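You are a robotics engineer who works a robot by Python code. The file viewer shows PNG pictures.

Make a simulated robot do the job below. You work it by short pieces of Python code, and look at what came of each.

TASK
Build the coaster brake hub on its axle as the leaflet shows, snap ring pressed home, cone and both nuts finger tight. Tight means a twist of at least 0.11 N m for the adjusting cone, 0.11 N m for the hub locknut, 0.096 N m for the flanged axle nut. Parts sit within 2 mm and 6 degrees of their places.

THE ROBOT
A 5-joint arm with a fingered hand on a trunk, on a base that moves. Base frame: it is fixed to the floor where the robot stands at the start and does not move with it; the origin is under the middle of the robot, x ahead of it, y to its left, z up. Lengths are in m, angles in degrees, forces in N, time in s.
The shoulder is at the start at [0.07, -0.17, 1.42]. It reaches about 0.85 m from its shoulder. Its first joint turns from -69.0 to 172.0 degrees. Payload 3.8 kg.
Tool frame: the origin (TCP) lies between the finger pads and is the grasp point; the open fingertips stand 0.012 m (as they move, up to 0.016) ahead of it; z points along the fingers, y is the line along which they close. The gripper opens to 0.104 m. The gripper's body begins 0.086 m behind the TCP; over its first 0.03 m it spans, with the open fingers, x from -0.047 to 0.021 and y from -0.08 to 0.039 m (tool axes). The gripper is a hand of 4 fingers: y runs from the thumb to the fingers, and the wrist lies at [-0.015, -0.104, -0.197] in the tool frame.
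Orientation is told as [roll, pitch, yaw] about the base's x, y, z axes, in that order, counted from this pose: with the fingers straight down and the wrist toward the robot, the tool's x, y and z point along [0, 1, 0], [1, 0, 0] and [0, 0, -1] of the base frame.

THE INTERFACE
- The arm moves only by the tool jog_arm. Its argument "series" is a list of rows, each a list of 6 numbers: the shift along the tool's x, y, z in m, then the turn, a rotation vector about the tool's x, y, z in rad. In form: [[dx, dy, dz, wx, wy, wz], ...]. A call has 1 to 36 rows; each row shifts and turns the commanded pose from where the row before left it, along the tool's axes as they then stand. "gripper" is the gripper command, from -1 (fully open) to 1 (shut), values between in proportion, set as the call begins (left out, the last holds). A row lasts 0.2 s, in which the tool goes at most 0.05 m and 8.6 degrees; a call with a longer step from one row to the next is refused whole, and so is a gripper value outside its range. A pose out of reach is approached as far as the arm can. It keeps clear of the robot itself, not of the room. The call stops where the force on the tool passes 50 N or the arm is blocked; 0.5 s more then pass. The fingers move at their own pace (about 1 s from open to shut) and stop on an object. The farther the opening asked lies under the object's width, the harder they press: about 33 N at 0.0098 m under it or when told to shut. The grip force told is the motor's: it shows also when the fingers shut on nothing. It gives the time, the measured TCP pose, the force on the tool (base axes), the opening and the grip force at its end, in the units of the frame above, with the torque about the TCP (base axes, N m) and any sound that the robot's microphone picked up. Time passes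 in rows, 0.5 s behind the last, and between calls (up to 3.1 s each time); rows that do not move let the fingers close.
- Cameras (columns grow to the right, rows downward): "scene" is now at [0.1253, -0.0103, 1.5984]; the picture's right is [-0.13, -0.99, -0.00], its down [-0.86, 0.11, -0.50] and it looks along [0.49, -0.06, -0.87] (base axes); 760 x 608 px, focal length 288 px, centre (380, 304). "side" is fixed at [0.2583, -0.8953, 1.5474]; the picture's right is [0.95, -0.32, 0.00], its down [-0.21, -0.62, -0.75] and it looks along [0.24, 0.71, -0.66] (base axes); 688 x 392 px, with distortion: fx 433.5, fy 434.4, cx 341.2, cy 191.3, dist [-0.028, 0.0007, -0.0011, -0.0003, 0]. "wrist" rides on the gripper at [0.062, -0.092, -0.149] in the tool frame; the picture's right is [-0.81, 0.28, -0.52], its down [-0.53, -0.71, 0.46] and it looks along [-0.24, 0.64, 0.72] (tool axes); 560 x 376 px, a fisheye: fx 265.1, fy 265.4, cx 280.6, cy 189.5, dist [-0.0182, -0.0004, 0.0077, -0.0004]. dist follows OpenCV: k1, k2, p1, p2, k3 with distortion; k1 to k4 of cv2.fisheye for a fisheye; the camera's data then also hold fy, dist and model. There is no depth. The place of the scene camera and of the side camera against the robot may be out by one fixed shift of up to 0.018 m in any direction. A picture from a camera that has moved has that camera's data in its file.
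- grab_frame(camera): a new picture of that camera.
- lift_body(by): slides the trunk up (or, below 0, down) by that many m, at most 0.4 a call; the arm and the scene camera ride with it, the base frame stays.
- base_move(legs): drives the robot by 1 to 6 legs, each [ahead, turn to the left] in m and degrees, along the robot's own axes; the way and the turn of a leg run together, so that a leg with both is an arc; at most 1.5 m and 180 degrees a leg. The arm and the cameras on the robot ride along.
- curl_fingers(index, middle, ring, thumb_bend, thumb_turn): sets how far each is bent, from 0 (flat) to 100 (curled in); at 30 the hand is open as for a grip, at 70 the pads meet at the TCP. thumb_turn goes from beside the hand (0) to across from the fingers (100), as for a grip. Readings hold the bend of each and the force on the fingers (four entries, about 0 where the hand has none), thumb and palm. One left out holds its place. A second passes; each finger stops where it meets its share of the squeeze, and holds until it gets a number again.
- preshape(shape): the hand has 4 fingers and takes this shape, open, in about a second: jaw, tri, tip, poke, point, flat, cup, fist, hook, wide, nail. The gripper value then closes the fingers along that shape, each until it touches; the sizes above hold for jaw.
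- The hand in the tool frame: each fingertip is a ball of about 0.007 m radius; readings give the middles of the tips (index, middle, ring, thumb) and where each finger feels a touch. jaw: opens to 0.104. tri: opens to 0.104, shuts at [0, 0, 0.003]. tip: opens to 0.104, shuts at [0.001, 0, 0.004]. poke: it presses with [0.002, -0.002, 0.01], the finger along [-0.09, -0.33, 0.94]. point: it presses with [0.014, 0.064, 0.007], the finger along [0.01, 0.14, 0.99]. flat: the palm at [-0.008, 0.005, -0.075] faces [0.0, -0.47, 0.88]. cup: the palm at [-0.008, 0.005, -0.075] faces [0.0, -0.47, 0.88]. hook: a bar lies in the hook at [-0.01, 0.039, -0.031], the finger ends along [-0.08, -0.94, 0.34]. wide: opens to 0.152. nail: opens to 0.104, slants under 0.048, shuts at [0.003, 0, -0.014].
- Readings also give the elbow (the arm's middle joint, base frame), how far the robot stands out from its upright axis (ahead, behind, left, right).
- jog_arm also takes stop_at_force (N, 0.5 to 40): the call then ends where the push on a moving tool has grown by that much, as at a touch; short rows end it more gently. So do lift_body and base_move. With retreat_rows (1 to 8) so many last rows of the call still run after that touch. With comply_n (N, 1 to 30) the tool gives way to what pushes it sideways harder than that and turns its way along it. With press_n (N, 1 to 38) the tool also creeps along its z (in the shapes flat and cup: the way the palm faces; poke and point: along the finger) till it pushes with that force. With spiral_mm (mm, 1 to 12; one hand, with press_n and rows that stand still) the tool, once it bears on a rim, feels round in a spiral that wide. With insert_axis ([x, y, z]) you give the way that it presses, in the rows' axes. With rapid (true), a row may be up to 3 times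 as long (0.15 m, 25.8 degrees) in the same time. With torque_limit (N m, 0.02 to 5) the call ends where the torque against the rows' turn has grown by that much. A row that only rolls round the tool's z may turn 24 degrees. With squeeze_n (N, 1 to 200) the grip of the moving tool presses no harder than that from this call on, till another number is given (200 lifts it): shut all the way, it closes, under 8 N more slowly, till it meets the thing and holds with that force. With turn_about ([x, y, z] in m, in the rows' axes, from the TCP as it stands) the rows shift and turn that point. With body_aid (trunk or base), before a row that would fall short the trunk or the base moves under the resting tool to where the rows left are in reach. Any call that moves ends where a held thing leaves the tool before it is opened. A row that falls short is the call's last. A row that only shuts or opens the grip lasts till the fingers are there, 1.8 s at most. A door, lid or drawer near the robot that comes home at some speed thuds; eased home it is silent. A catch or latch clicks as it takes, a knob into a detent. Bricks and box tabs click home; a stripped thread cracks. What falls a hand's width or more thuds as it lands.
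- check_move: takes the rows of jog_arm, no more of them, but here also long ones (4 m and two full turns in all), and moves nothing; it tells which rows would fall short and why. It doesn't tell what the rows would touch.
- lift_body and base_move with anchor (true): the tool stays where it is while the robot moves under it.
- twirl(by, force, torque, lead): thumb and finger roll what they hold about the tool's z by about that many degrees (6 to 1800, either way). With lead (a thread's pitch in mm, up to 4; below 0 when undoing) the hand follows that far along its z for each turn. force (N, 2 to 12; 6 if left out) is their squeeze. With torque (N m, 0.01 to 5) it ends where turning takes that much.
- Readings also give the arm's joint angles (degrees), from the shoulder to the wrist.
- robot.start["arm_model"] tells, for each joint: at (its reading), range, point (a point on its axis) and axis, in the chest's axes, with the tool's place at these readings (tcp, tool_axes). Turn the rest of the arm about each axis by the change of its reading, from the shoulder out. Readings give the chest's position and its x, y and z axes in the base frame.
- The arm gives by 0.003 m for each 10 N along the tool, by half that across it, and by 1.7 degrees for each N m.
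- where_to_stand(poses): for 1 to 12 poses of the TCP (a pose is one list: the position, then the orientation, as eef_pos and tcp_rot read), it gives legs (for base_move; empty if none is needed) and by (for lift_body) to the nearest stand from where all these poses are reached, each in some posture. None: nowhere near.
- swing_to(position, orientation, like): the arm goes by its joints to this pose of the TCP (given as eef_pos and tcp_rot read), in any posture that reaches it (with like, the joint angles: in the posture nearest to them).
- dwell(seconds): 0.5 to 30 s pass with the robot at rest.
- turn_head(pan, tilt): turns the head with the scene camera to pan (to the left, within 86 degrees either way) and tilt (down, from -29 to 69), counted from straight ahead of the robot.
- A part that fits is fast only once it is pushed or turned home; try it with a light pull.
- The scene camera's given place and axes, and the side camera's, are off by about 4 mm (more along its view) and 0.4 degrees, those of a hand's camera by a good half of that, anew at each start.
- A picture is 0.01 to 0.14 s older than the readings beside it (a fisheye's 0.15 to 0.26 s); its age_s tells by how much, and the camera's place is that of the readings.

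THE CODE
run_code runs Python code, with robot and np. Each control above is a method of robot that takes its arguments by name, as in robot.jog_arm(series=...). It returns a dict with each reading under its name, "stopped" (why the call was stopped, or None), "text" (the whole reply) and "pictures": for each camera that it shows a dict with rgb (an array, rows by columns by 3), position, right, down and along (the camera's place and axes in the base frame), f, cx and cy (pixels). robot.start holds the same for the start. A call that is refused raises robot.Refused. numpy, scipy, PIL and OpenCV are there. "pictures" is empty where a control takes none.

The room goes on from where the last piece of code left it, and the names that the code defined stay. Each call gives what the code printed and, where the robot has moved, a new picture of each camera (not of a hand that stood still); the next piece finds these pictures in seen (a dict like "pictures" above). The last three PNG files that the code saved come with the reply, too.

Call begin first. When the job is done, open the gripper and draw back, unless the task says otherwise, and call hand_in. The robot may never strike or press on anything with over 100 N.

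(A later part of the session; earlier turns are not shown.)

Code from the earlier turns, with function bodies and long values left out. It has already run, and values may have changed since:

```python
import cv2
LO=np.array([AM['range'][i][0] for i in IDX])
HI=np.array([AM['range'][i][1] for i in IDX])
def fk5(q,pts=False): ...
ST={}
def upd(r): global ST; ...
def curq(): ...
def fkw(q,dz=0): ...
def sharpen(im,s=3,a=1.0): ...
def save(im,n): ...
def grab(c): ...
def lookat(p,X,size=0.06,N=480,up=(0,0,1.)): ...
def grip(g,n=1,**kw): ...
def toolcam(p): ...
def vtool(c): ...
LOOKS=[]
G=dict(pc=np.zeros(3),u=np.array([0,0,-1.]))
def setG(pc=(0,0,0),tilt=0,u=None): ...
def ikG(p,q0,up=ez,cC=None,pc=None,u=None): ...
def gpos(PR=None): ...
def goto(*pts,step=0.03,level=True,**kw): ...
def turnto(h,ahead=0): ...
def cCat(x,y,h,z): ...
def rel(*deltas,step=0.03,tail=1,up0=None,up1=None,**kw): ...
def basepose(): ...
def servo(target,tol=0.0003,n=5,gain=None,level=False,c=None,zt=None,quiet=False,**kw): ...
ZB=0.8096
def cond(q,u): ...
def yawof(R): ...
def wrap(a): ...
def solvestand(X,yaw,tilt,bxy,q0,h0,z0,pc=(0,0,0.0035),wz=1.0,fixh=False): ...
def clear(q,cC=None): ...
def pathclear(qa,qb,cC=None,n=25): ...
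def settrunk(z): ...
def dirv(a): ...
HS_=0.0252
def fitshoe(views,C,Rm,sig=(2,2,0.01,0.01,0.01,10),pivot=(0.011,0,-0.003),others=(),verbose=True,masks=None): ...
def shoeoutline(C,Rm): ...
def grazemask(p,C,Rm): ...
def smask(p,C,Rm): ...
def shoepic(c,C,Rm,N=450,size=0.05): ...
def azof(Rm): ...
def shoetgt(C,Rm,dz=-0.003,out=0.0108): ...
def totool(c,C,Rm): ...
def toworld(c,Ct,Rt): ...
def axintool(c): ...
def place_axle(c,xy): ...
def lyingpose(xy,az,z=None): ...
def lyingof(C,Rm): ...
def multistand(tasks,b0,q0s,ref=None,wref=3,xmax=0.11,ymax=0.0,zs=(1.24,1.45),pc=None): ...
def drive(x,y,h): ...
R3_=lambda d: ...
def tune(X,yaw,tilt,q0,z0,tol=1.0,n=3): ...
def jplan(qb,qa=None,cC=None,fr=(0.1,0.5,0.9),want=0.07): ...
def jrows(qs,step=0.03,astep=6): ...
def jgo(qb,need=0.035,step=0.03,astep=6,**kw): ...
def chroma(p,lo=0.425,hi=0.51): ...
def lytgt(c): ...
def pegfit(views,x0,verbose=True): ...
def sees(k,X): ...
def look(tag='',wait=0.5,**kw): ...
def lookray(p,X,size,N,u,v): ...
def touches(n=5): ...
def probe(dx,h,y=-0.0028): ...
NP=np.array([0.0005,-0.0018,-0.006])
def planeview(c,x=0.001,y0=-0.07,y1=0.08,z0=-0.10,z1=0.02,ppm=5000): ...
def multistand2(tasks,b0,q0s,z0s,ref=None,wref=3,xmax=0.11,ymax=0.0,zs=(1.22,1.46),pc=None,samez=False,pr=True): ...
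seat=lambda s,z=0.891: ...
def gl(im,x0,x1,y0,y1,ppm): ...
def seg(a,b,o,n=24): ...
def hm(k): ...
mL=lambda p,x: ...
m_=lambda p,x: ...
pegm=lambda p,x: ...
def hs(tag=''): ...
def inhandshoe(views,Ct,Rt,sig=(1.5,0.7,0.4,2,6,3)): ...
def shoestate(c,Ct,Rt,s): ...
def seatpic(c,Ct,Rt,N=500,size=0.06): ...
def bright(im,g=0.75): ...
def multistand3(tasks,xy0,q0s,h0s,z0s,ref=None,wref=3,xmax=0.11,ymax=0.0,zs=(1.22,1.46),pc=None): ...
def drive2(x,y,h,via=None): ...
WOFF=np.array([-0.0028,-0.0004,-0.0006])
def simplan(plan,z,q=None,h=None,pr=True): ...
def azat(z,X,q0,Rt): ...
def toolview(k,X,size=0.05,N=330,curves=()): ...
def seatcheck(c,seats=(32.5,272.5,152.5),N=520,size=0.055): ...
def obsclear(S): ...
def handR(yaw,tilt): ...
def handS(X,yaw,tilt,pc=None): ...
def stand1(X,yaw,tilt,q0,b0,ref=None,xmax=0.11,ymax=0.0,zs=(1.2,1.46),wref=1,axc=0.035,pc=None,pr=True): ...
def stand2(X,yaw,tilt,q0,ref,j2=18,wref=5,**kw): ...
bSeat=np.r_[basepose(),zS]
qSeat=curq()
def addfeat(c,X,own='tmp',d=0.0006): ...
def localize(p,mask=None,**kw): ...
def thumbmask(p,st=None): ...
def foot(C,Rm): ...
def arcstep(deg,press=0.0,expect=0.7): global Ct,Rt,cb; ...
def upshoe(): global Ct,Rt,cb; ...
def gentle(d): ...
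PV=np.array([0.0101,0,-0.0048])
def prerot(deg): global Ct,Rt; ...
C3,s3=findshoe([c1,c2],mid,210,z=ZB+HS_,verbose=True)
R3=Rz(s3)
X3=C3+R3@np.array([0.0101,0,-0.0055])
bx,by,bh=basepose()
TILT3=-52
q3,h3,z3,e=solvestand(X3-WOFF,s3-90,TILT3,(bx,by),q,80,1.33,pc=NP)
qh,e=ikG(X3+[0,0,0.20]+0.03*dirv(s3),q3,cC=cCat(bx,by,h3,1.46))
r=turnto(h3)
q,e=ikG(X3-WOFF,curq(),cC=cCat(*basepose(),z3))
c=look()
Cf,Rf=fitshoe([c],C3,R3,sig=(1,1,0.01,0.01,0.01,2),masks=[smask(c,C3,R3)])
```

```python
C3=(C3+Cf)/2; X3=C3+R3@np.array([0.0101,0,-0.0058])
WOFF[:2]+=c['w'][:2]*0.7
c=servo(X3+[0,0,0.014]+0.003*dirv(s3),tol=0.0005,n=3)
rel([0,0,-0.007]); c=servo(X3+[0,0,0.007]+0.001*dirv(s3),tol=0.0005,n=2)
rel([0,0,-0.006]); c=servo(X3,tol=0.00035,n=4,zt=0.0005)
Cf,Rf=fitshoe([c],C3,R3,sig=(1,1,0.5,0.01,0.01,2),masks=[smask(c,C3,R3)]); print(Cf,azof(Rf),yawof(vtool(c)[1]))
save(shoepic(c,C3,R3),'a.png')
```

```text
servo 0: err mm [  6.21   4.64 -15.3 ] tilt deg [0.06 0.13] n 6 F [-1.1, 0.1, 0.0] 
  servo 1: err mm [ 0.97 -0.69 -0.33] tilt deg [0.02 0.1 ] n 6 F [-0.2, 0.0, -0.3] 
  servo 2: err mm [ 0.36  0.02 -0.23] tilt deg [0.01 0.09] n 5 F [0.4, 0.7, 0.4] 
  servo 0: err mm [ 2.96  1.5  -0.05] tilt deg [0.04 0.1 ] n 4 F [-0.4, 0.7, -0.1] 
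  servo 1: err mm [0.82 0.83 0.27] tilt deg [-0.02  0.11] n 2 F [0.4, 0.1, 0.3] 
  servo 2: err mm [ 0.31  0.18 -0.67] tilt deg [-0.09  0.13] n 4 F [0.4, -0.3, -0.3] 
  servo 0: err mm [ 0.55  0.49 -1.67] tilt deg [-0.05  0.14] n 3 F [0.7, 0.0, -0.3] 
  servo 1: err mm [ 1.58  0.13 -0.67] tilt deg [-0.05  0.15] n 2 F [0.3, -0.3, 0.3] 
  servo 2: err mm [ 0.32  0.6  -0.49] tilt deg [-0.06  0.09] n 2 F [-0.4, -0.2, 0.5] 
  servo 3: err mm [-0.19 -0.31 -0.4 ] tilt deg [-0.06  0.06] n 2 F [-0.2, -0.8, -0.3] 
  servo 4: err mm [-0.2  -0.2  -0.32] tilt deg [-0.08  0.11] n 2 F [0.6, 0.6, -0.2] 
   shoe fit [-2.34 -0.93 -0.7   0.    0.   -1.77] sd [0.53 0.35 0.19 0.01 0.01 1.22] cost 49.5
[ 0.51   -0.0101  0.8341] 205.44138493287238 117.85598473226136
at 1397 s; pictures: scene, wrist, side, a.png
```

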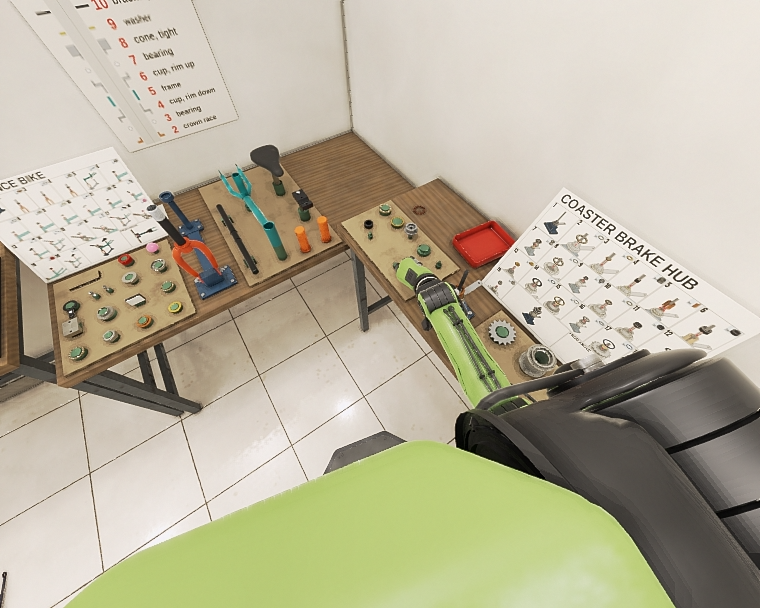

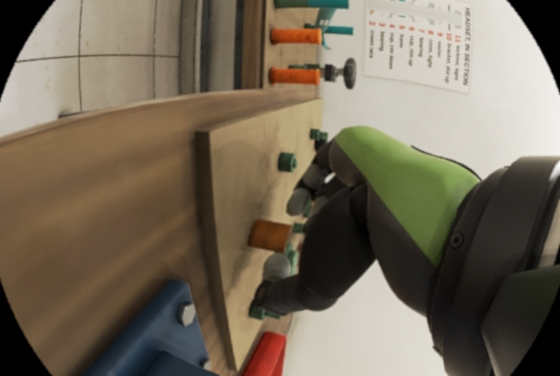

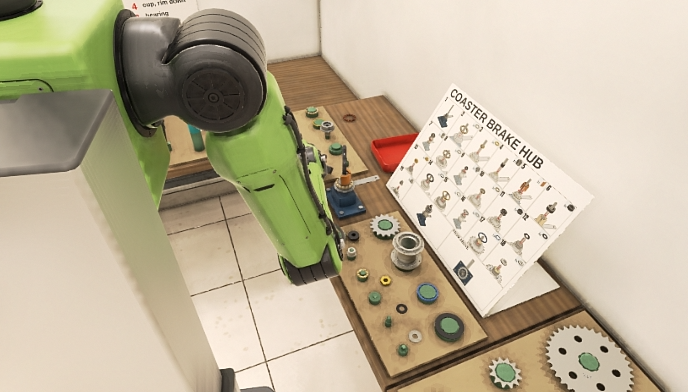

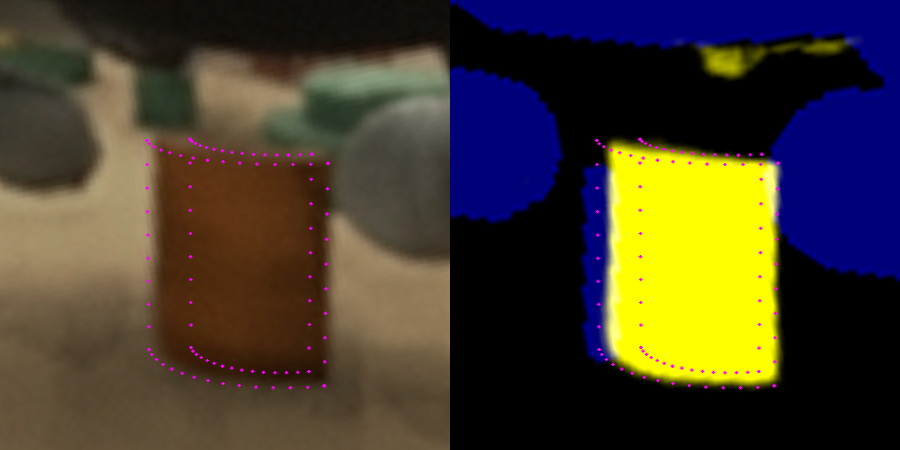

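```python
for k in LOOKS[-16:]:
    pv=gpos(vtool(k))[0]; pr=gpos((k['raw']['P'],k['raw']['R']))[0]
    print(np.round(pv*1000,1),np.round((pv-pr)*1000,2),k['n'],np.round(k['w'][3:]*1000,1))
```

```text
[500.2 -15.5 848.1] [-3.56 -0.56  3.44] 11 [-1.7  0.2 -1. ]
[519.6  -7.5 875.8] [-3.66 -0.42  2.01] 15 [-3.2 -0.6 -1. ]
[465.4 -29.3 939.6] [-3.81 -1.58 -1.3 ] 15 [2.1 1.3 1.2]
[465.4 -29.3 939.5] [-4.49 -0.94 -2.02] 15 [1.8 1.5 1.5]
[490.4 -22.4 858.3] [-4.01 -1.07 -0.68] 6 [0.5 0.2 5.4]
[490.4 -22.4 858.3] [-4.02 -1.15 -0.61] 6 [0.6 0.1 5.3]
[495.6 -17.  843.3] [-3.77  0.6  -1.26] 6 [0.2 1.  4.4]
[496.2 -17.8 843.2] [-3.66  0.28 -1.76] 5 [-0.6  1.2  4. ]
[495.4 -18.3 836. ] [-2.98 -0.28 -1.93] 4 [-1.2  1.7  3.3]
[497.5 -17.6 835.7] [-2.33  0.19 -1.06] 2 [-0.7  1.9  3.5]
[498.  -17.  836.7] [-2.91 -0.68 -0.92] 4 [0.1 0.8 1.3]
[498.7 -16.8 830.7] [-2.47 -0.62 -2.21] 3 [0.6 1.6 2.2]
[497.7 -16.5 829.7] [-2.72 -0.75 -1.12] 2 [-2.   1.8  2.3]
[498.9 -17.  829.5] [-3.74  0.36 -0.11] 2 [-0.7  1.6  2.2]
[499.4 -16.  829.4] [-3.34 -1.02 -0.09] 2 [-0.6  1.9  4.1]
[499.4 -16.2 829.3] [-3.32 -1.03 -0.17] 2 [-1.4  1.6  3.9]
at 1397 s; pictures: none, as the robot has not moved
```

```python
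X3b=X3-0.0007*dirv(s3)-0.0004*dirv(s3+90)*(-1)
c=servo(X3b,tol=0.0004,n=2,zt=0.0005)
grip(0.5,1,squeeze_n=6); hs('0.5'); grip(0.58,1); hs('0.58')
grip(0.66,2); hs('0.66'); print(touches(3))
ca=look(); Cf,Rf=fitshoe([ca],C3,R3,sig=(1,1,0.5,1,1,2),masks=[smask(ca,C3,R3)])
save(shoepic(ca,Cf,Rf),'a.png')
```

```text
servo 0: err mm [ 0.58 -0.23 -0.38] tilt deg [-0.07  0.07] n 2 F [0.2, -0.8, -1.1] 
  servo 1: err mm [ 0.37 -0.37  0.8 ] tilt deg [-0.08  0.08] n 2 F [-0.6, -0.5, 0.2] 
  servo 2: err mm [ 0.51 -0.21 -0.17] tilt deg [-0.06  0.14] n 2 F [-0.3, 0.2, -0.3] 
0.5 open 0.0261 ff 0.1 0.1 touch [None, None] q [ -0.  14.  88. -28. -49.]
0.58 open 0.0222 ff 0.0 0.0 touch [None, None] q [ -0.  14.  88. -28. -49.]
0.66 open 0.0186 ff 4.7 5.0 touch [[2.1, 12.1, -8.4], [0.4, -12.8, -8.2]] q [ -0.  14.  88. -28. -49.]
(array([ 1.9, 11.9, -7.2]), array([  0.2, -12. ,  -7.8]), array([-0.5, -0.2, -0.3]))
 loc n=3+64 med=0.35 w=[ 1.2  0.2 -0.6 -1.5  0.1  3.2] sdTCP=[0.1  0.12 0.08]
   shoe fit [-1.01 -1.3  -0.6   1.31  0.98 -0.09] sd [0.6  0.36 0.23 0.78 0.89 1.5 ] cost 29.5
at 1405 s; pictures: scene, wrist, side, a.png
```

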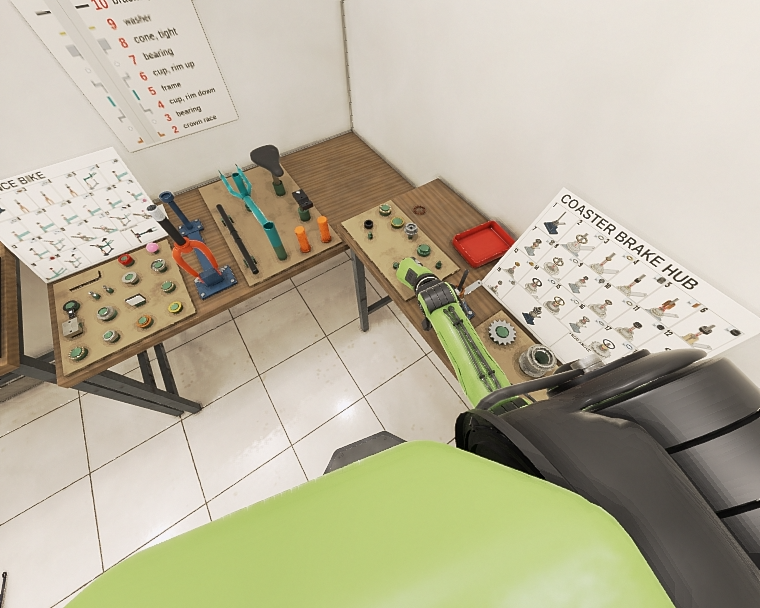

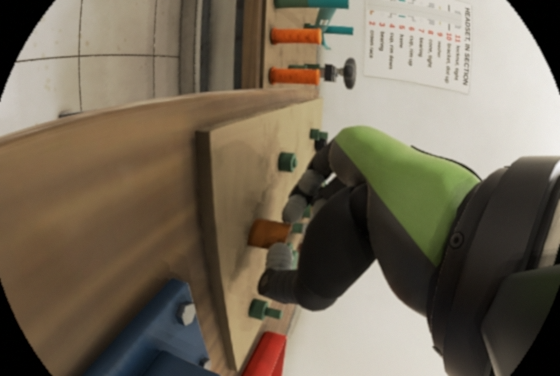

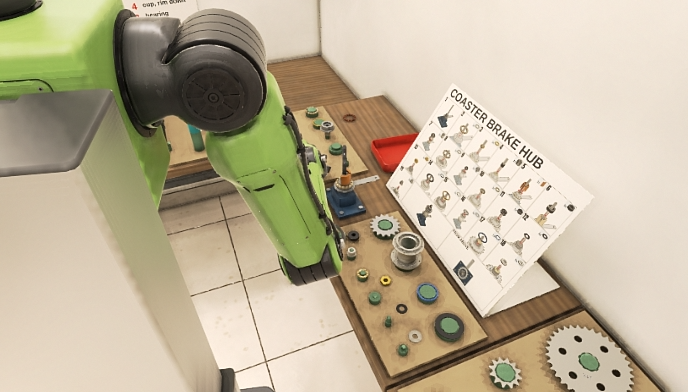

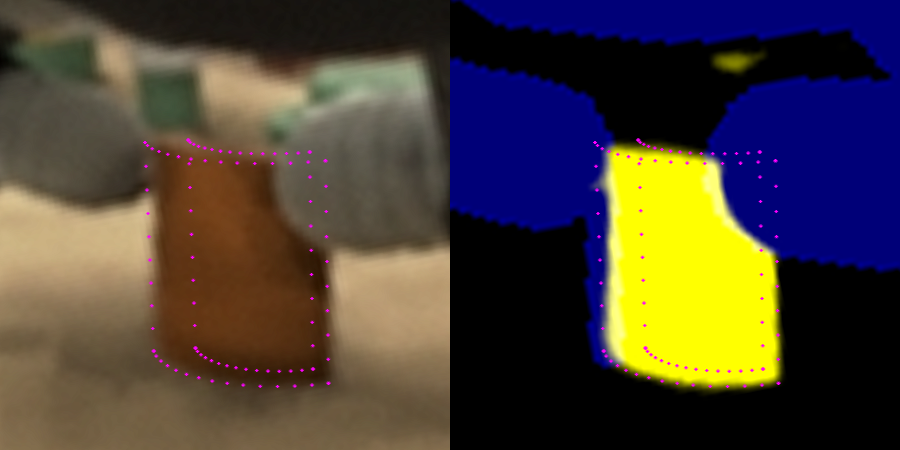

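```python
hs(); grip(0.75,2,squeeze_n=7); hs(); print(touches(2))
Ct,Rt=totool(ca,(Cf+C3)/2,R3)
gentle([0,0,0.003]); hs(); print(touches(4)); hs()
cb=look(verbose=False); Ct,Rt=inhandshoe([cb],Ct,Rt); C,Rm=toworld(cb,Ct,Rt); print(np.round(Ct*1000,1),np.round(Rt,2),np.round(Rm,2),C[2]-HS_-ZB)
save(shoepic(cb,C,Rm),'a.png')
```

```text
open 0.0183 ff 3.0 2.9 touch [[2.0, 11.8, -6.5], [0.3, -12.3, -7.8]] q [ -0.  14.  88. -28. -49.]
 open 0.0173 ff 6.2 6.3 touch [[2.4, 11.9, -6.7], [-0.6, -12.1, -7.7]] q [ -0.  14.  88. -28. -49.]
(array([ 2.4, 11.4, -6.8]), array([  1. , -12. ,  -8.2]), array([-0. , -0.3, -0.1]))
 open 0.0177 ff 6.6 6.7 touch [[1.8, 12.2, -6.5], [0.4, -12.8, -8.4]] q [ -0.  14.  88. -28. -48.]
(array([ 2.4, 12.2, -7. ]), array([  0.5, -11.8,  -8.1]), array([ 0.1, -0.3,  0.2]))
 open 0.0177 ff 6.6 6.8 touch [[2.7, 11.9, -7.1], [0.6, -11.6, -8.2]] q [ -0.  14.  88. -28. -48.]
   shoe fit [-1.36 -0.19 -0.43  2.24 -2.13 -4.4 ] sd [0.64 0.37 0.22 1.05 1.86 0.76] cost 62.2
   shoe fit [-0.24 -0.12 -0.06  0.38 -0.69 -0.21] sd [0.41 0.25 0.13 0.73 1.36 0.67] cost 44.2
[-10.2  -1.6   0.8] [[ 0.57  0.02 -0.82]
 [ 0.09 -0.99  0.04]
 [-0.81 -0.1  -0.57]] [[-0.92  0.38  0.03]
 [-0.38 -0.92  0.06]
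 [ 0.05  0.05  1.  ]] 0.0013332768231020253
at 1410 s; pictures: scene, wrist, side, a.png
```

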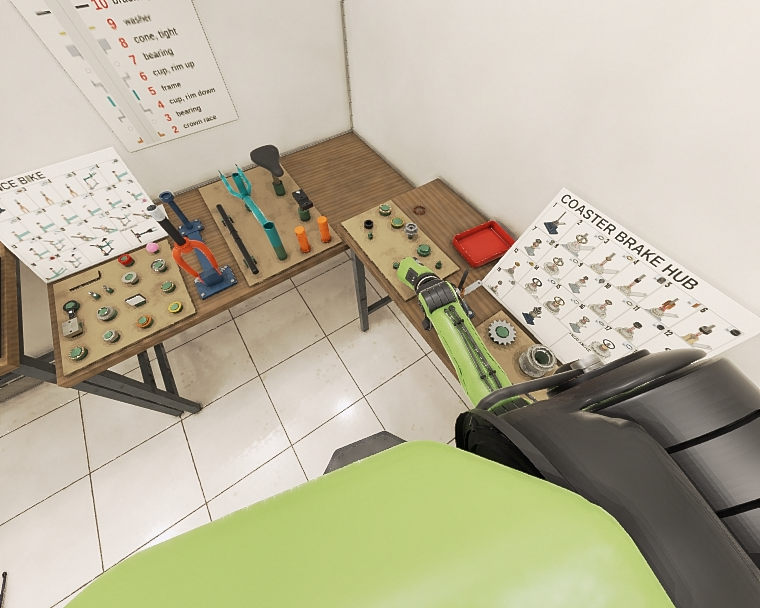

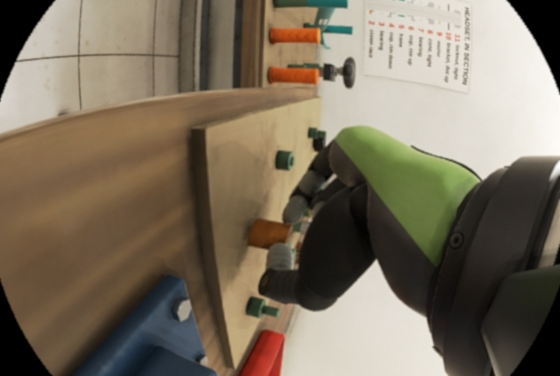

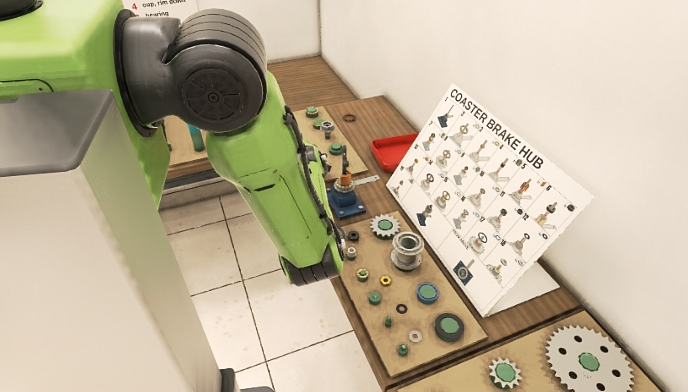

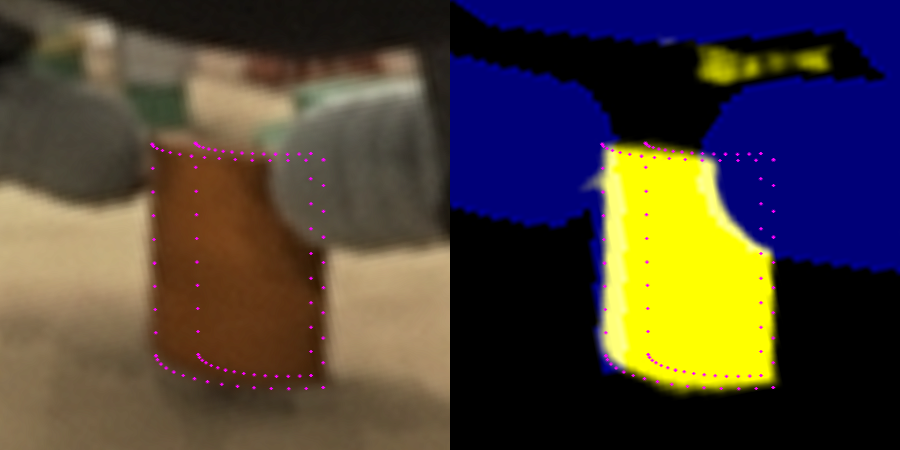

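```python
CtS,RtS=totool(ca,(Cf+C3)/2,R3)
rel([0,0,0.02]); hs(); settrunk(1.47); hs()
qS,bS,_=stand1(seat(152.5,0.889),62.5,TILT3,qSeat,bSeat,ymax=0.0,zs=(1.2,1.47),wref=8)
def stageplan(Bs,z,q,zh=1.03,xr=(0.47,0.60),pr=True):
    """for each base move choose an arm pose with the held point over the table before and after"""
    out=[]
    for Ba,Bb in zip(Bs[:-1],Bs[1:]):
        best=None; ca_,cb_=cCat(*Ba,z),cCat(*Bb,z)
        for x in np.arange(0.46,0.66,0.03):
            for y in np.arange(-0.55,0.31,0.04):
                X=np.array([x,y,zh]); Xb=cb_[0]+cb_[1]@ca_[1].T@(X-ca_[0])
                if not(0.46<=Xb[0]<=0.66 and -0.55<Xb[1]<0.28): continue
                q1,e=ikG(X,q,cC=ca_)
                if e>1e-4 or q1[1]<6 or (np.minimum(q1-LO,HI-q1)<6).any() or cond(q1,G['u'])>9: continue
                m=min(min(clear(q1,cCat(*(np.array(Ba)*(1-t)+np.array(Bb)*t),z)).values()) for t in (0,.33,.66,1))
                if m<0.04: continue
                sc=np.abs(q1-q).max()
                if best is None or sc<best[0]: best=(sc,q1,X,Xb,m)
        if best is None: print('none',Ba,Bb); return out
        q=best[1]; out.append(best[1:3]); print(np.round(Ba,2),'->',np.round(Bb,2),'q',np.round(q),np.round(best[2],2),np.round(best[3],2),round(best[4],3))
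    return out
x0,y0,h0=basepose(); ht=np.degrees(np.arctan2(bS[1]-y0,bS[0]-x0))
Bs=[(x0,y0,h0),(x0,y0,ht),((x0+bS[0])/2,(y0+bS[1])/2,ht),(bS[0],bS[1],ht),(bS[0],bS[1],(ht+bS[2])/2),(bS[0],bS[1],bS[2])]
PL=stageplan(Bs,1.47,curq())
```

```text
open 0.0177 ff 6.6 6.7 touch [[2.5, 11.6, -7.5], [1.4, -11.7, -8.8]] q [ -1.  15.  93. -32. -48.]
 open 0.0177 ff 6.7 6.6 touch [[2.8, 12.1, -7.0], [1.2, -12.9, -8.7]] q [ -1.  15.  93. -32. -48.]
[ 0.514 -0.143  0.889] 62.5 -52 cost 1.3 base [-0.002 -0.058 18.75   1.37 ] q [-16.  10. 108. -32. -54.] cond 3.1 forearm 0.139 {'axle': 0.011}
[ 0.1  -0.5  79.27] -> [  0.1   -0.5  102.49] q [-45.  71.  87.  34. -15.] [ 0.61 -0.23  1.03] [ 0.46 -0.05  1.03] 0.061
[  0.1   -0.5  102.49] -> [  0.05  -0.28 102.49] q [-41.  70.  78.  37. -11.] [ 0.52 -0.03  1.03] [0.47 0.19 1.03] 0.095
[  0.05  -0.28 102.49] -> [ -0.    -0.06 102.49] q [-56.  71.  61.  71. -28.] [0.52 0.05 1.03] [0.47 0.27 1.03] 0.114
[ -0.    -0.06 102.49] -> [-0.   -0.06 60.62] q [-60.  72.  63.  72. -31.] [0.46 0.25 1.03] [ 0.55 -0.14  1.03] 0.058
[-0.   -0.06 60.62] -> [-0.   -0.06 18.75] q [-44.  70.  63.  56. -14.] [ 0.64 -0.07  1.03] [ 0.47 -0.5   1.03] 0.086
at 1413 s; pictures: scene, wrist, side
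```

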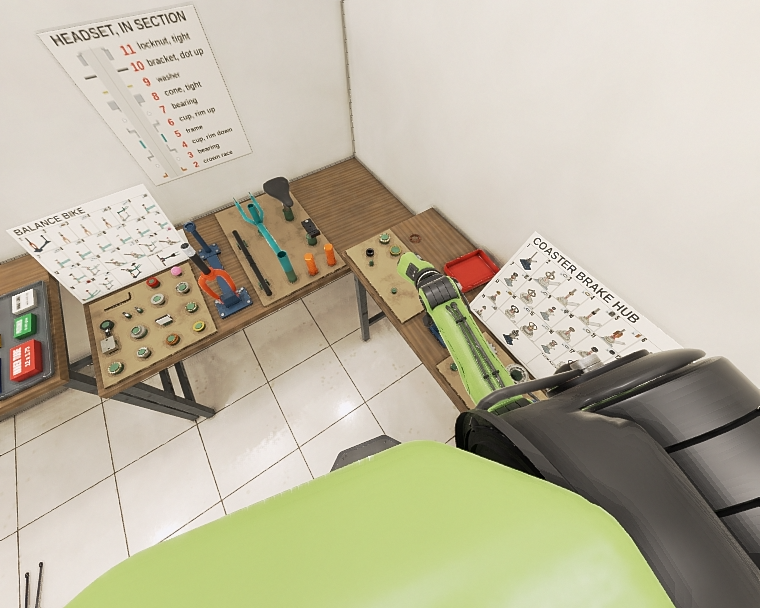

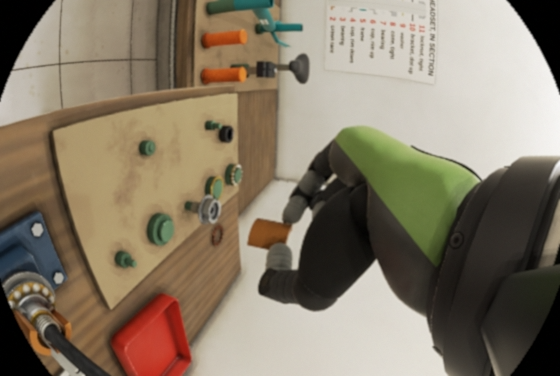

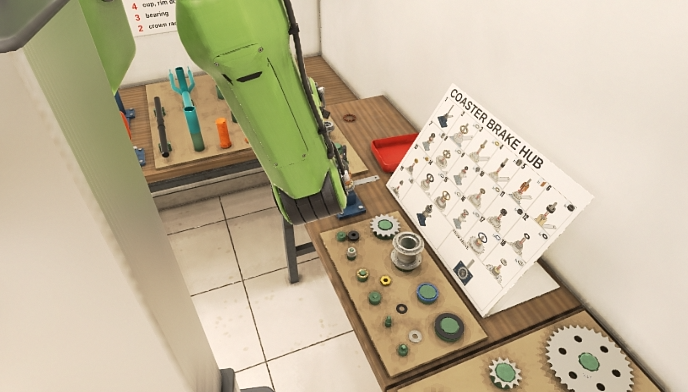

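```python
rel([0,0,0.05]); hs()
cb=look(); 
Ct,Rt=inhandshoe([cb],CtS,RtS,sig=(0.7,0.7,0.5,2,3,2)); print(np.round(CtS*1000,1),np.round(Ct*1000,1)); 
save(np.hstack([toolview(cb,CtS+RtS@np.array([0.012,0,-0.012]),0.05,450,shoeoutline(CtS,RtS)),toolview(cb,CtS+RtS@np.array([0.012,0,-0.012]),0.05,450,shoeoutline(Ct,Rt))]),'a.png')
qq=curq(); print(qq)
print(min(min(clear(qq,cCat(*(np.array(a)*(1-t)+np.array(b)*t),1.47)).values()) for a,b in zip(Bs[:-1],Bs[1:]) for t in np.linspace(0,1,6)))
```

```text
open 0.0177 ff 6.5 6.5 touch [[1.8, 12.5, -7.5], [0.9, -11.8, -8.8]] q [ -1.  17. 102. -43. -45.]
 loc n=27+18 med=0.60 w=[-0.5 -0.6 -1.7 -1.8  0.7 -0.5] sdTCP=[0.34 0.32 0.26]
   shoe fit [-1.54 -0.94  0.28  2.01  0.54 -6.85] sd [0.54 0.33 0.23 1.06 1.61 0.76] cost 93.1
   shoe fit [-0.29 -0.16 -0.03  0.46 -0.86 -0.59] sd [0.28 0.24 0.14 0.74 1.07 0.59] cost 70.8
[-10.   -1.1  -1.1] [-11.3  -1.3   0.1]
[ -0.6  17.  102.3 -42.6 -45.3]
0.08314812687874341
at 1415 s; pictures: scene, wrist, side, a.png
```

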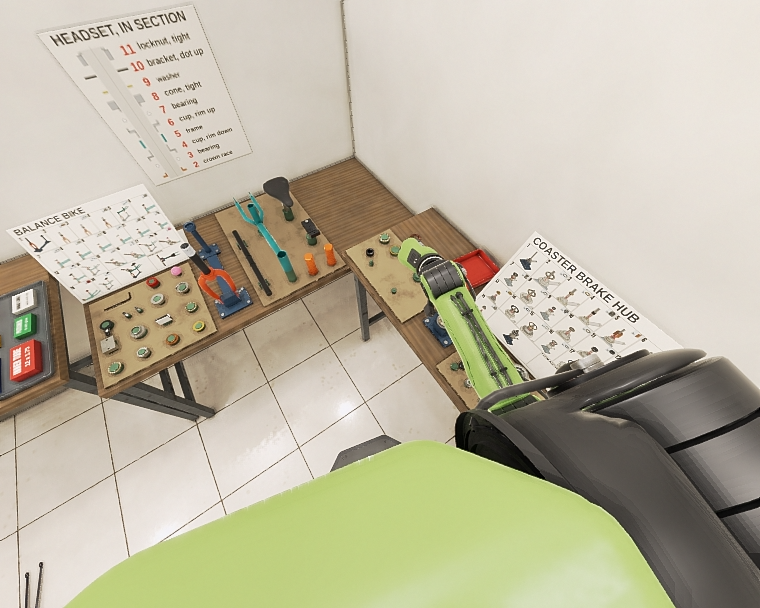

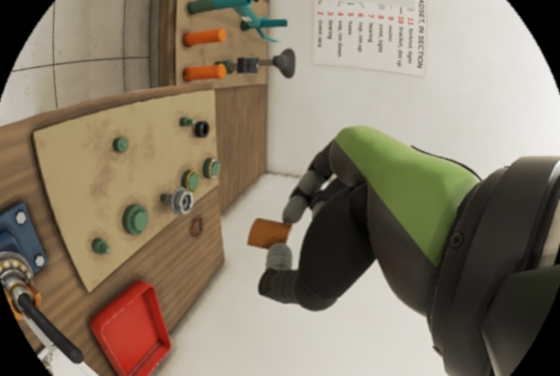

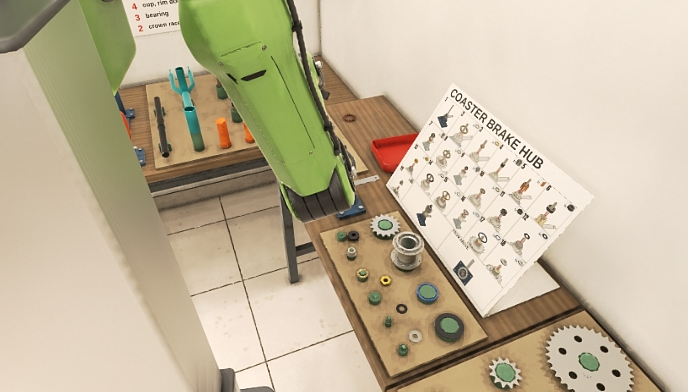

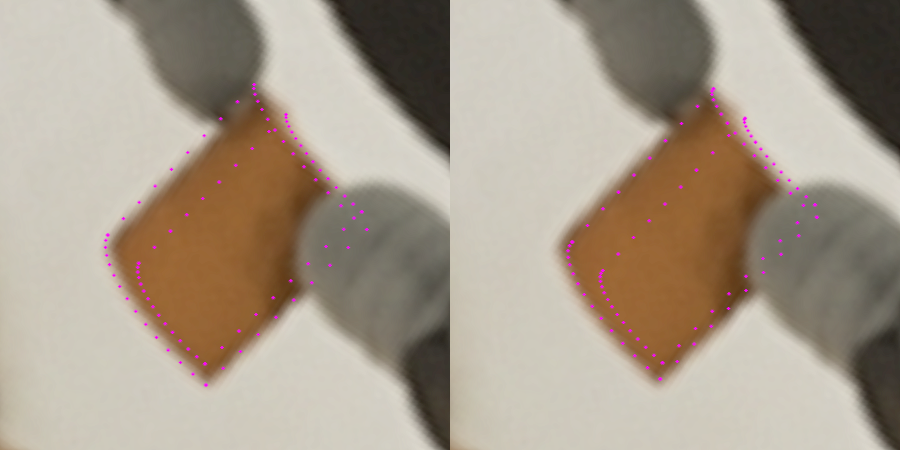

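```python
cwall=cb
drive2(bS[0]+0.003,bS[1],bS[2]); hs(); print(touches(2))
c=look(); WOFF[:2]+=c['w'][:2]; c=look(); print(WOFF,gpos(vtool(c)))
save(np.hstack([toolview(k,CtS+RtS@np.array([0.012,0,-0.012]),0.05,450,shoeoutline(CtS,RtS)) for k in (cwall,c)]),'a.png')
```

```text
base [ 0.002 -0.055 18.651] travel heading 102 clear 0.09 None
 open 0.0165 ff 3.8 2.8 touch [[1.8, 11.9, -6.7], [0.1, -11.2, -7.4]] q [ -1.  17. 102. -43. -45.]
(array([ 2.2, 11.4, -7.4]), array([  0.6, -11.4,  -8.1]), array([0.1, 0.2, 0.1]))
 loc n=142+35 med=0.36 w=[-0.8 -0.6 -1.3  1.3  0.7  3. ] sdTCP=[0.16 0.11 0.08]
 loc n=145+35 med=0.40 w=[ 0.4 -0.  -1.4  1.2 -0.   4. ] sdTCP=[0.16 0.12 0.08]
[-0.0022 -0.0004 -0.0006] (array([ 0.6141, -0.1732,  1.04  ]), array([ 0.0028, -0.0005,  1.    ]))
at 1424 s; pictures: scene, wrist, side, a.png
```

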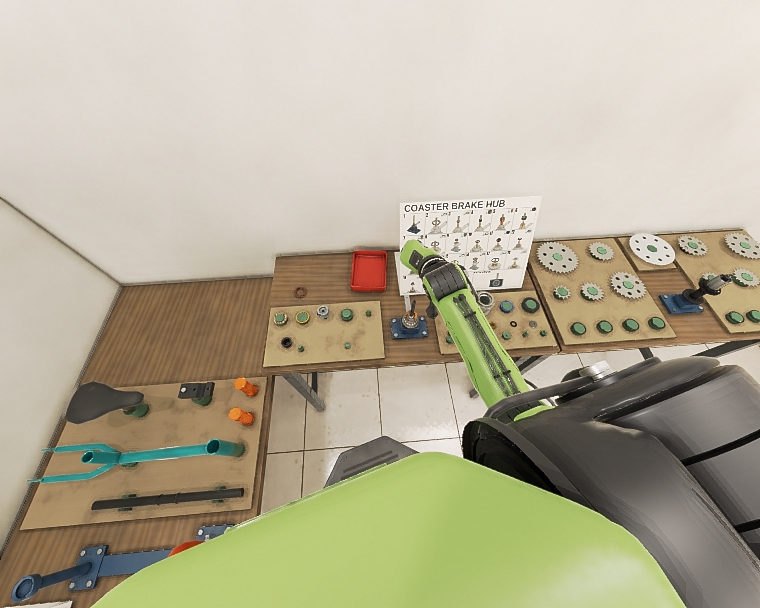

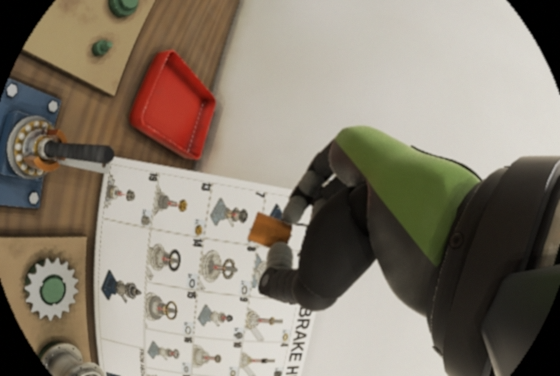

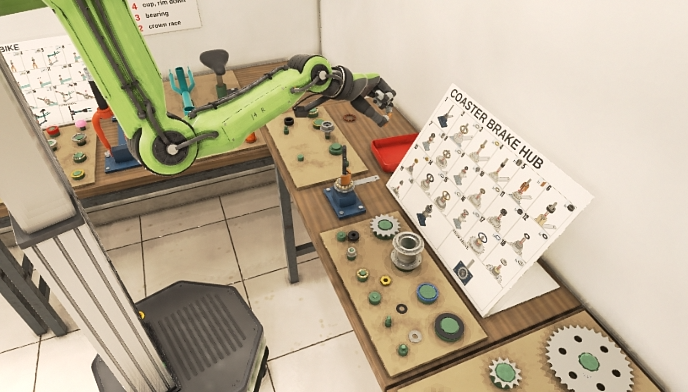

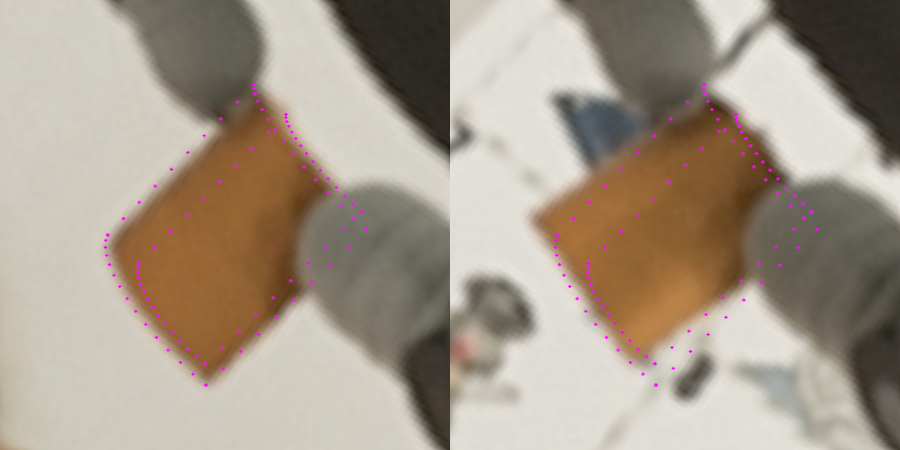

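```python
Ct0,Rt0=inhandshoe([cwall],CtS,RtS,sig=(0.3,0.7,0.5,1,1,1))
best=[]
for ang in (-30,-20,-10,10,20,30):
    Ct,Rt=Ct0.copy(),Rt0.copy(); prerot(ang); print(ang)
    Ct,Rt=fitshoe([toolcam(c)],Ct,Rt,sig=(0.7,0.7,0.7,3,10,3),pivot=(0.0101,0,-0.0045),masks=[thumbmask(c)]); best.append((Ct,Rt))
    C,Rm=toworld(c,Ct,Rt); s_=azof(Rm); print('   lean',np.degrees(np.arcsin(Rm[:,2]@dirv(s_))),'side',np.degrees(np.arcsin(Rm[:,2]@dirv(s_+90))),'az-yaw',wrap(s_-yawof(vtool(c)[1])))
sd=grab('side'); save(bright(sharpen(lookat(sd,C,0.12,500),2)),'b.png')
save(np.hstack([toolview(c,CtS+RtS@np.array([0.012,0,-0.012]),0.05,450,shoeoutline(*best[k])) for k in (1,4)]),'a.png')
```

```text
shoe fit [-0.55 -0.4   0.61  1.25  1.66 -4.78] sd [0.28 0.26 0.17 0.74 0.86 0.64] cost 128.2
   shoe fit [-0.08 -0.15 -0.04  0.21  0.23 -0.86] sd [0.14 0.18 0.12 0.44 0.46 0.42] cost 90.6
-30
   shoe fit [-0.74 -0.54  0.13  2.42  7.07 -2.84] sd [0.53 0.44 0.18 1.1  1.89 0.76] cost 51.9
   lean -20.895664593955484 side -5.0495599809061025 az-yaw 80.31730256707505
-20
   shoe fit [-0.67 -0.58  0.09  1.69 -0.74 -2.57] sd [0.53 0.45 0.13 1.09 1.87 0.65] cost 48.8
   lean -18.775888854113354 side -3.9604469350791023 az-yaw 80.521507175961
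-10
   shoe fit [ -1.07  -0.83  -0.14   2.53 -11.83  -2.08] sd [0.53 0.41 0.2  1.12 1.91 0.68] cost 52.1
   lean -19.846776484966806 side -4.553838124907957 az-yaw 80.7486523271964
10
   shoe fit [ -0.85  -0.73  -0.24   2.63 -30.55  -1.91] sd [0.44 0.45 0.33 1.14 2.   0.7 ] cost 61.0
   lean -18.58123628195242 side -4.25885627543516 az-yaw 80.61577514374238
20
   shoe fit [ -0.85  -0.94   0.12   2.11 -37.25  -1.46] sd [0.43 0.44 0.39 1.27 2.25 0.72] cost 92.0
   lean -15.341905957731369 side -3.442933603520108 az-yaw 81.24395796230067
30
   shoe fit [ -0.24  -2.23   0.08  -4.1  -30.54  -0.79] sd [0.38 0.39 0.45 1.46 1.75 0.9 ] cost 120.8
   lean 1.2408860653549536 side 2.777580084959013 az-yaw 84.05185925925514
at 1424 s; pictures: b.png, a.png
```

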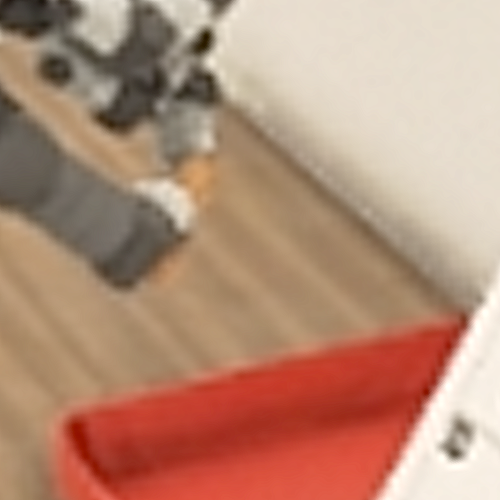

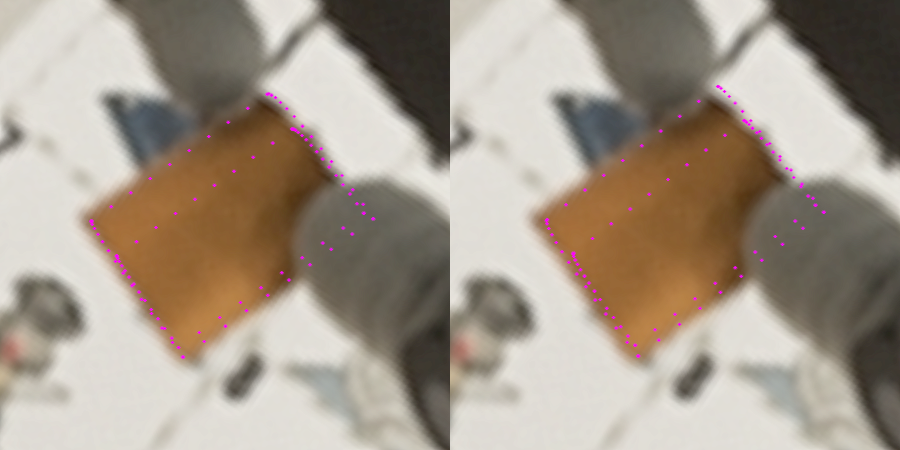

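```python
Ct,Rt=best[1]
bx,by,bh=basepose()
for xy in [(0.50,-0.03),(0.52,-0.02),(0.52,0.0),(0.53,-0.04)]:
    for z in (1.27,1.31,1.35):
        cC=cCat(bx,by,bh,z); X=np.r_[xy,0.83]; q,e=ikG(X-WOFF,qS,cC=cC); yw=yawof(cC[1]@fk5(q)[1])
        print(xy,z,np.round(q),round(e,4),'yaw',round(yw),'cond',round(cond(q,G['u']),1),{k:round(float(x),3) for k,x in clear(q,cC).items() if x<0.05 and k!='table'},{k:round(float(v),3) for k,v in obsclear(handS(X,yw,TILT3)).items() if v<0.02})
```

```text
(0.5, -0.03) 1.27 [-13. -10. 114. -41. -76.] 0.0 yaw 68 cond 3.1 {} {}
(0.5, -0.03) 1.31 [-13.  -9. 106. -32. -75.] 0.0 yaw 68 cond 3.2 {} {}
(0.5, -0.03) 1.35 [-12.  -8.  97. -25. -74.] 0.0 yaw 68 cond 3.4 {} {}
(0.52, -0.02) 1.27 [ -9. -10. 110. -41. -76.] 0.0 yaw 69 cond 3.1 {} {}
(0.52, -0.02) 1.31 [ -9.  -9. 102. -33. -75.] 0.0 yaw 69 cond 3.2 {} {}
(0.52, -0.02) 1.35 [ -8.  -8.  94. -25. -74.] 0.0 yaw 68 cond 3.5 {} {}
(0.52, 0.0) 1.27 [ -8. -13. 109. -41. -79.] 0.0 yaw 70 cond 3.2 {'driver': 0.044} {}
(0.52, 0.0) 1.31 [ -8. -12. 101. -33. -78.] 0.0 yaw 70 cond 3.3 {'driver': 0.044} {}
(0.52, 0.0) 1.35 [ -7. -10.  92. -25. -77.] 0.0 yaw 70 cond 3.5 {'driver': 0.044} {}
(0.53, -0.04) 1.27 [ -8.  -6. 110. -41. -72.] 0.0 yaw 68 cond 3.1 {} {}
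(0.53, -0.04) 1.31 [ -9.  -6. 102. -33. -71.] 0.0 yaw 67 cond 3.2 {} {}
(0.53, -0.04) 1.35 [ -8.  -5.  94. -25. -70.] 0.0 yaw 67 cond 3.5 {} {}
at 1424 s; pictures: none, as the robot has not moved
```

```python
XB=np.array([0.515,-0.03,0.83])
for h in (30,35,40):
    cC=cCat(bx,by,h,1.31); q,e=ikG(XB-WOFF,qS,cC=cC); yw=yawof(cC[1]@fk5(q)[1])
    print(h,np.round(q),round(e,4),'yaw',round(yw),'cond',round(cond(q,G['u']),1),{k:round(float(x),3) for k,x in clear(q,cC).items() if x<0.05 and k!='table'},{k:round(float(v),3) for k,v in obsclear(handS(XB,yw,TILT3)).items() if v<0.02})
simplan([(None,(0.545,-0.17,1.04)),(35,XB+[0,0,0.17])],1.47)
```

```text
30 [-17.   8. 109. -32. -56.] 0.0 yaw 74 cond 3.1 {} {}
35 [-21.  16. 110. -30. -48.] 0.0 yaw 78 cond 3.3 {} {}
40 [-26.  25. 111. -25. -39.] 0.0 yaw 84 cond 3.9 {} {}
None [ 0.619 -0.175  1.042] -> (0.545, -0.17, 1.04) [-13.  17. 114. -42. -46.] yaw 59 cond,e [3.308 0.   ] clear 0.071
35 [ 0.556 -0.013  1.04 ] -> [ 0.515 -0.03   1.   ] [-21.  16. 113. -31. -47.] yaw 78 cond,e [3.363 0.   ] clear 0.074
at 1424 s; pictures: none, as the robot has not moved
```

```python
def slowturn(h):
    cur=basepose()[2]; r=upd(robot.base_move(legs=[[0,float(h-cur)]],stop_at_force=25)); print('base',np.round(basepose(),3),r['stopped']); return r
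goto((0.55,-0.17,1.042)); hs()
t0=ST['time'] if 'time' in ST else None
slowturn(31); hs()
goto(XB-WOFF+[0,0,0.175]); hs()
settrunk(1.31); hs()
cb=look(); WOFF[:2]+=cb['w'][:2]; C,Rm=upshoe()
save(shoepic(cb,C,Rm),'a.png')
```

```text
open 0.0169 ff 4.4 3.5 touch [[1.8, 10.8, -7.9], [-0.1, -12.0, -8.2]] q [-12.  17. 114. -42. -45.]
base [ 0.002 -0.054 31.051] None
 open 0.0169 ff 4.4 3.4 touch [[2.2, 10.3, -8.5], [-1.1, -11.6, -7.7]] q [-12.  17. 114. -42. -46.]
 open 0.0169 ff 4.5 3.4 touch [[1.3, 11.2, -7.6], [-0.3, -11.3, -8.0]] q [-17.  10. 112. -34. -54.]
 open 0.0169 ff 4.7 3.4 touch [[2.5, 11.3, -8.4], [0.4, -11.6, -7.9]] q [-17.  10. 112. -35. -54.]
 loc n=14+49 med=0.96 w=[ 1.1  0.6  0.2 -3.2  1.9 -0.3] sdTCP=[0.1  0.07 0.08]
   shoe fit [ 1.8   2.03 -0.32 -0.72 -0.75  3.26] sd [0.69 0.5  0.15 0.95 1.75 0.9 ] cost 374.8
   shoe fit [ 0.46  0.36  0.02 -0.15  0.26 -0.  ] sd [0.43 0.3  0.12 0.72 1.38 0.63] cost 368.8
elev 70.4 foot [509.86 -27.3   15.31] pinch in tool [-0.1 -2.1 -7.6] hand [514.6 -28.  843.7] [0.4, -0.6, -0.8]
at 1432 s; pictures: scene, wrist, side, a.png
```

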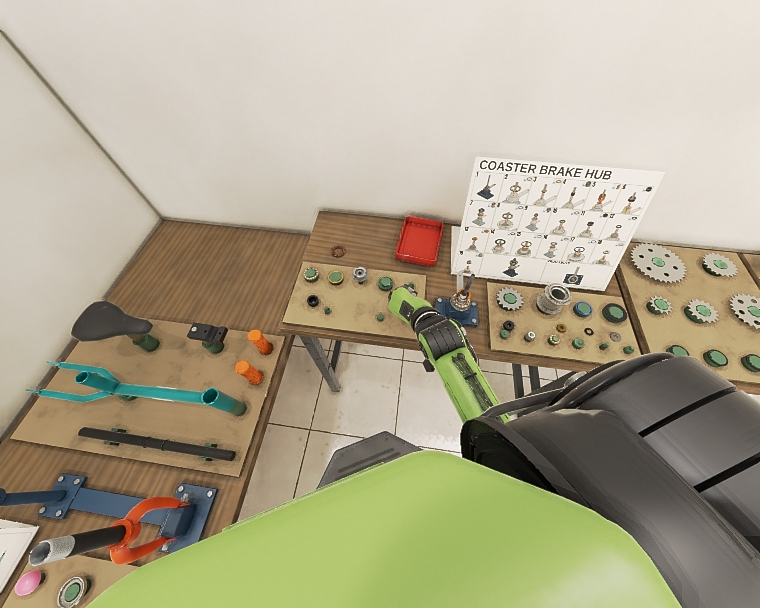

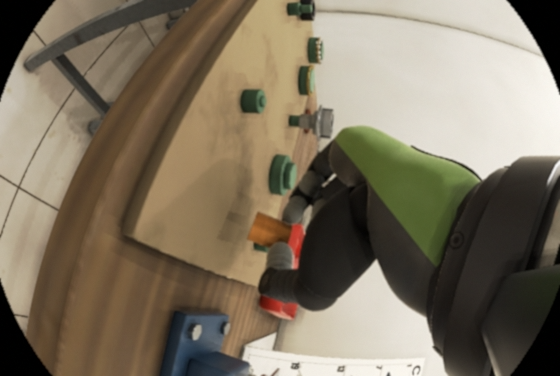

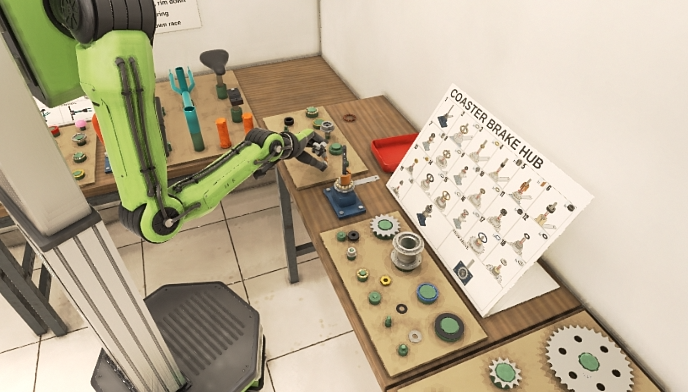

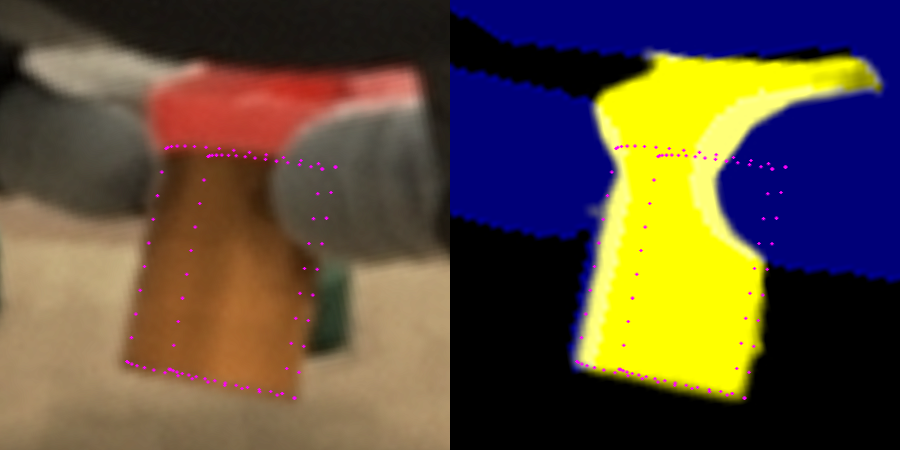

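```python
def lowmask(k,C,Rm):
    """mask for the shoe fit that leaves out reddish background"""
    rgb=k['rgb'].astype(float); red=(rgb[...,0]>1.0*rgb[...,1]+55)&(rgb[...,2]>0.72*rgb[...,1])
    red=cv2.dilate(red.astype(np.uint8),np.ones((5,5),np.uint8))>0
    m=thumbmask(k).copy(); m[red]=0; return m
def upshoe(sig=(0.5,0.7,0.4,2,8,2)):
    global cb,Ct,Rt
    cb=look(verbose=False); tc=[toolcam(cb)]; mk=[lowmask(cb,None,None)]
    for k in range(2): Ct,Rt=fitshoe(tc,Ct,Rt,sig=sig,pivot=(0.0101,0,-0.0045),masks=mk,verbose=k==1)
    C,Rm=toworld(cb,Ct,Rt); s_=azof(Rm)
    print('lean',round(np.degrees(np.arcsin(Rm[:,2]@dirv(s_))),1),'side',round(np.degrees(np.arcsin(Rm[:,2]@dirv(s_+90))),1),'az-yaw',round(wrap(s_-yawof(vtool(cb)[1])),1),'foot',np.round((foot(C,Rm)-[0,0,ZB])*1000,2),'pinch in tool',np.round((Ct+Rt@PV)*1000,1),'hand',np.round(gpos(vtool(cb))[0]*1000,1)); return C,Rm
Ct,Rt=best[1]
rel([0,0,-0.009]); C,Rm=upshoe()
gentle([0,0,0.0020-(foot(C,Rm)[2]-ZB)]); print(touches(2)); C,Rm=upshoe()
grip(0.75,3,squeeze_n=2); hs(); upd(robot.dwell(seconds=1.5)); hs(); C,Rm=upshoe()
save(shoepic(cb,C,Rm),'a.png')
```

```text
shoe fit [ 0.34  0.43 -0.06 -0.17 -1.01  0.15] sd [0.43 0.33 0.15 0.89 1.72 0.66] cost 49.9
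lean -20.9 side -0.6 az-yaw 85.4 foot [511.5  -26.65   5.66] pinch in tool [-0.2 -1.5 -5.9] hand [515.1 -28.1 835. ]
(array([ 2.4, 11.2, -8. ]), array([  0.6, -11.6,  -7.9]), array([0.5, 0.1, 0.1]))
   shoe fit [ 0.39  0.21  0.04  0.15  0.21 -0.17] sd [0.43 0.36 0.15 0.91 1.74 0.68] cost 87.3
lean -19.7 side -1.1 az-yaw 84.5 foot [510.63 -26.71   2.37] pinch in tool [ 0.3 -1.8 -6.7] hand [514.8 -27.9 831.7]
 open 0.0171 ff 4.4 3.2 touch [[0.9, 10.9, -7.6], [-0.2, -12.5, -8.1]] q [-17.  10. 110. -32. -54.]
 open 0.0172 ff 3.4 2.4 touch [[1.2, 10.9, -8.4], [-0.9, -11.1, -8.9]] q [-17.  10. 110. -32. -54.]
   shoe fit [ 0.62  0.43  0.06  0.07  0.12 -0.48] sd [0.41 0.36 0.15 0.93 1.74 0.67] cost 78.3
lean -19.6 side -3.1 az-yaw 84.1 foot [509.35 -28.04   3.21] pinch in tool [ 0.2 -2.5 -7.8] hand [514.7 -28.  831.7]
at 1439 s; pictures: scene, wrist, side, a.png
```

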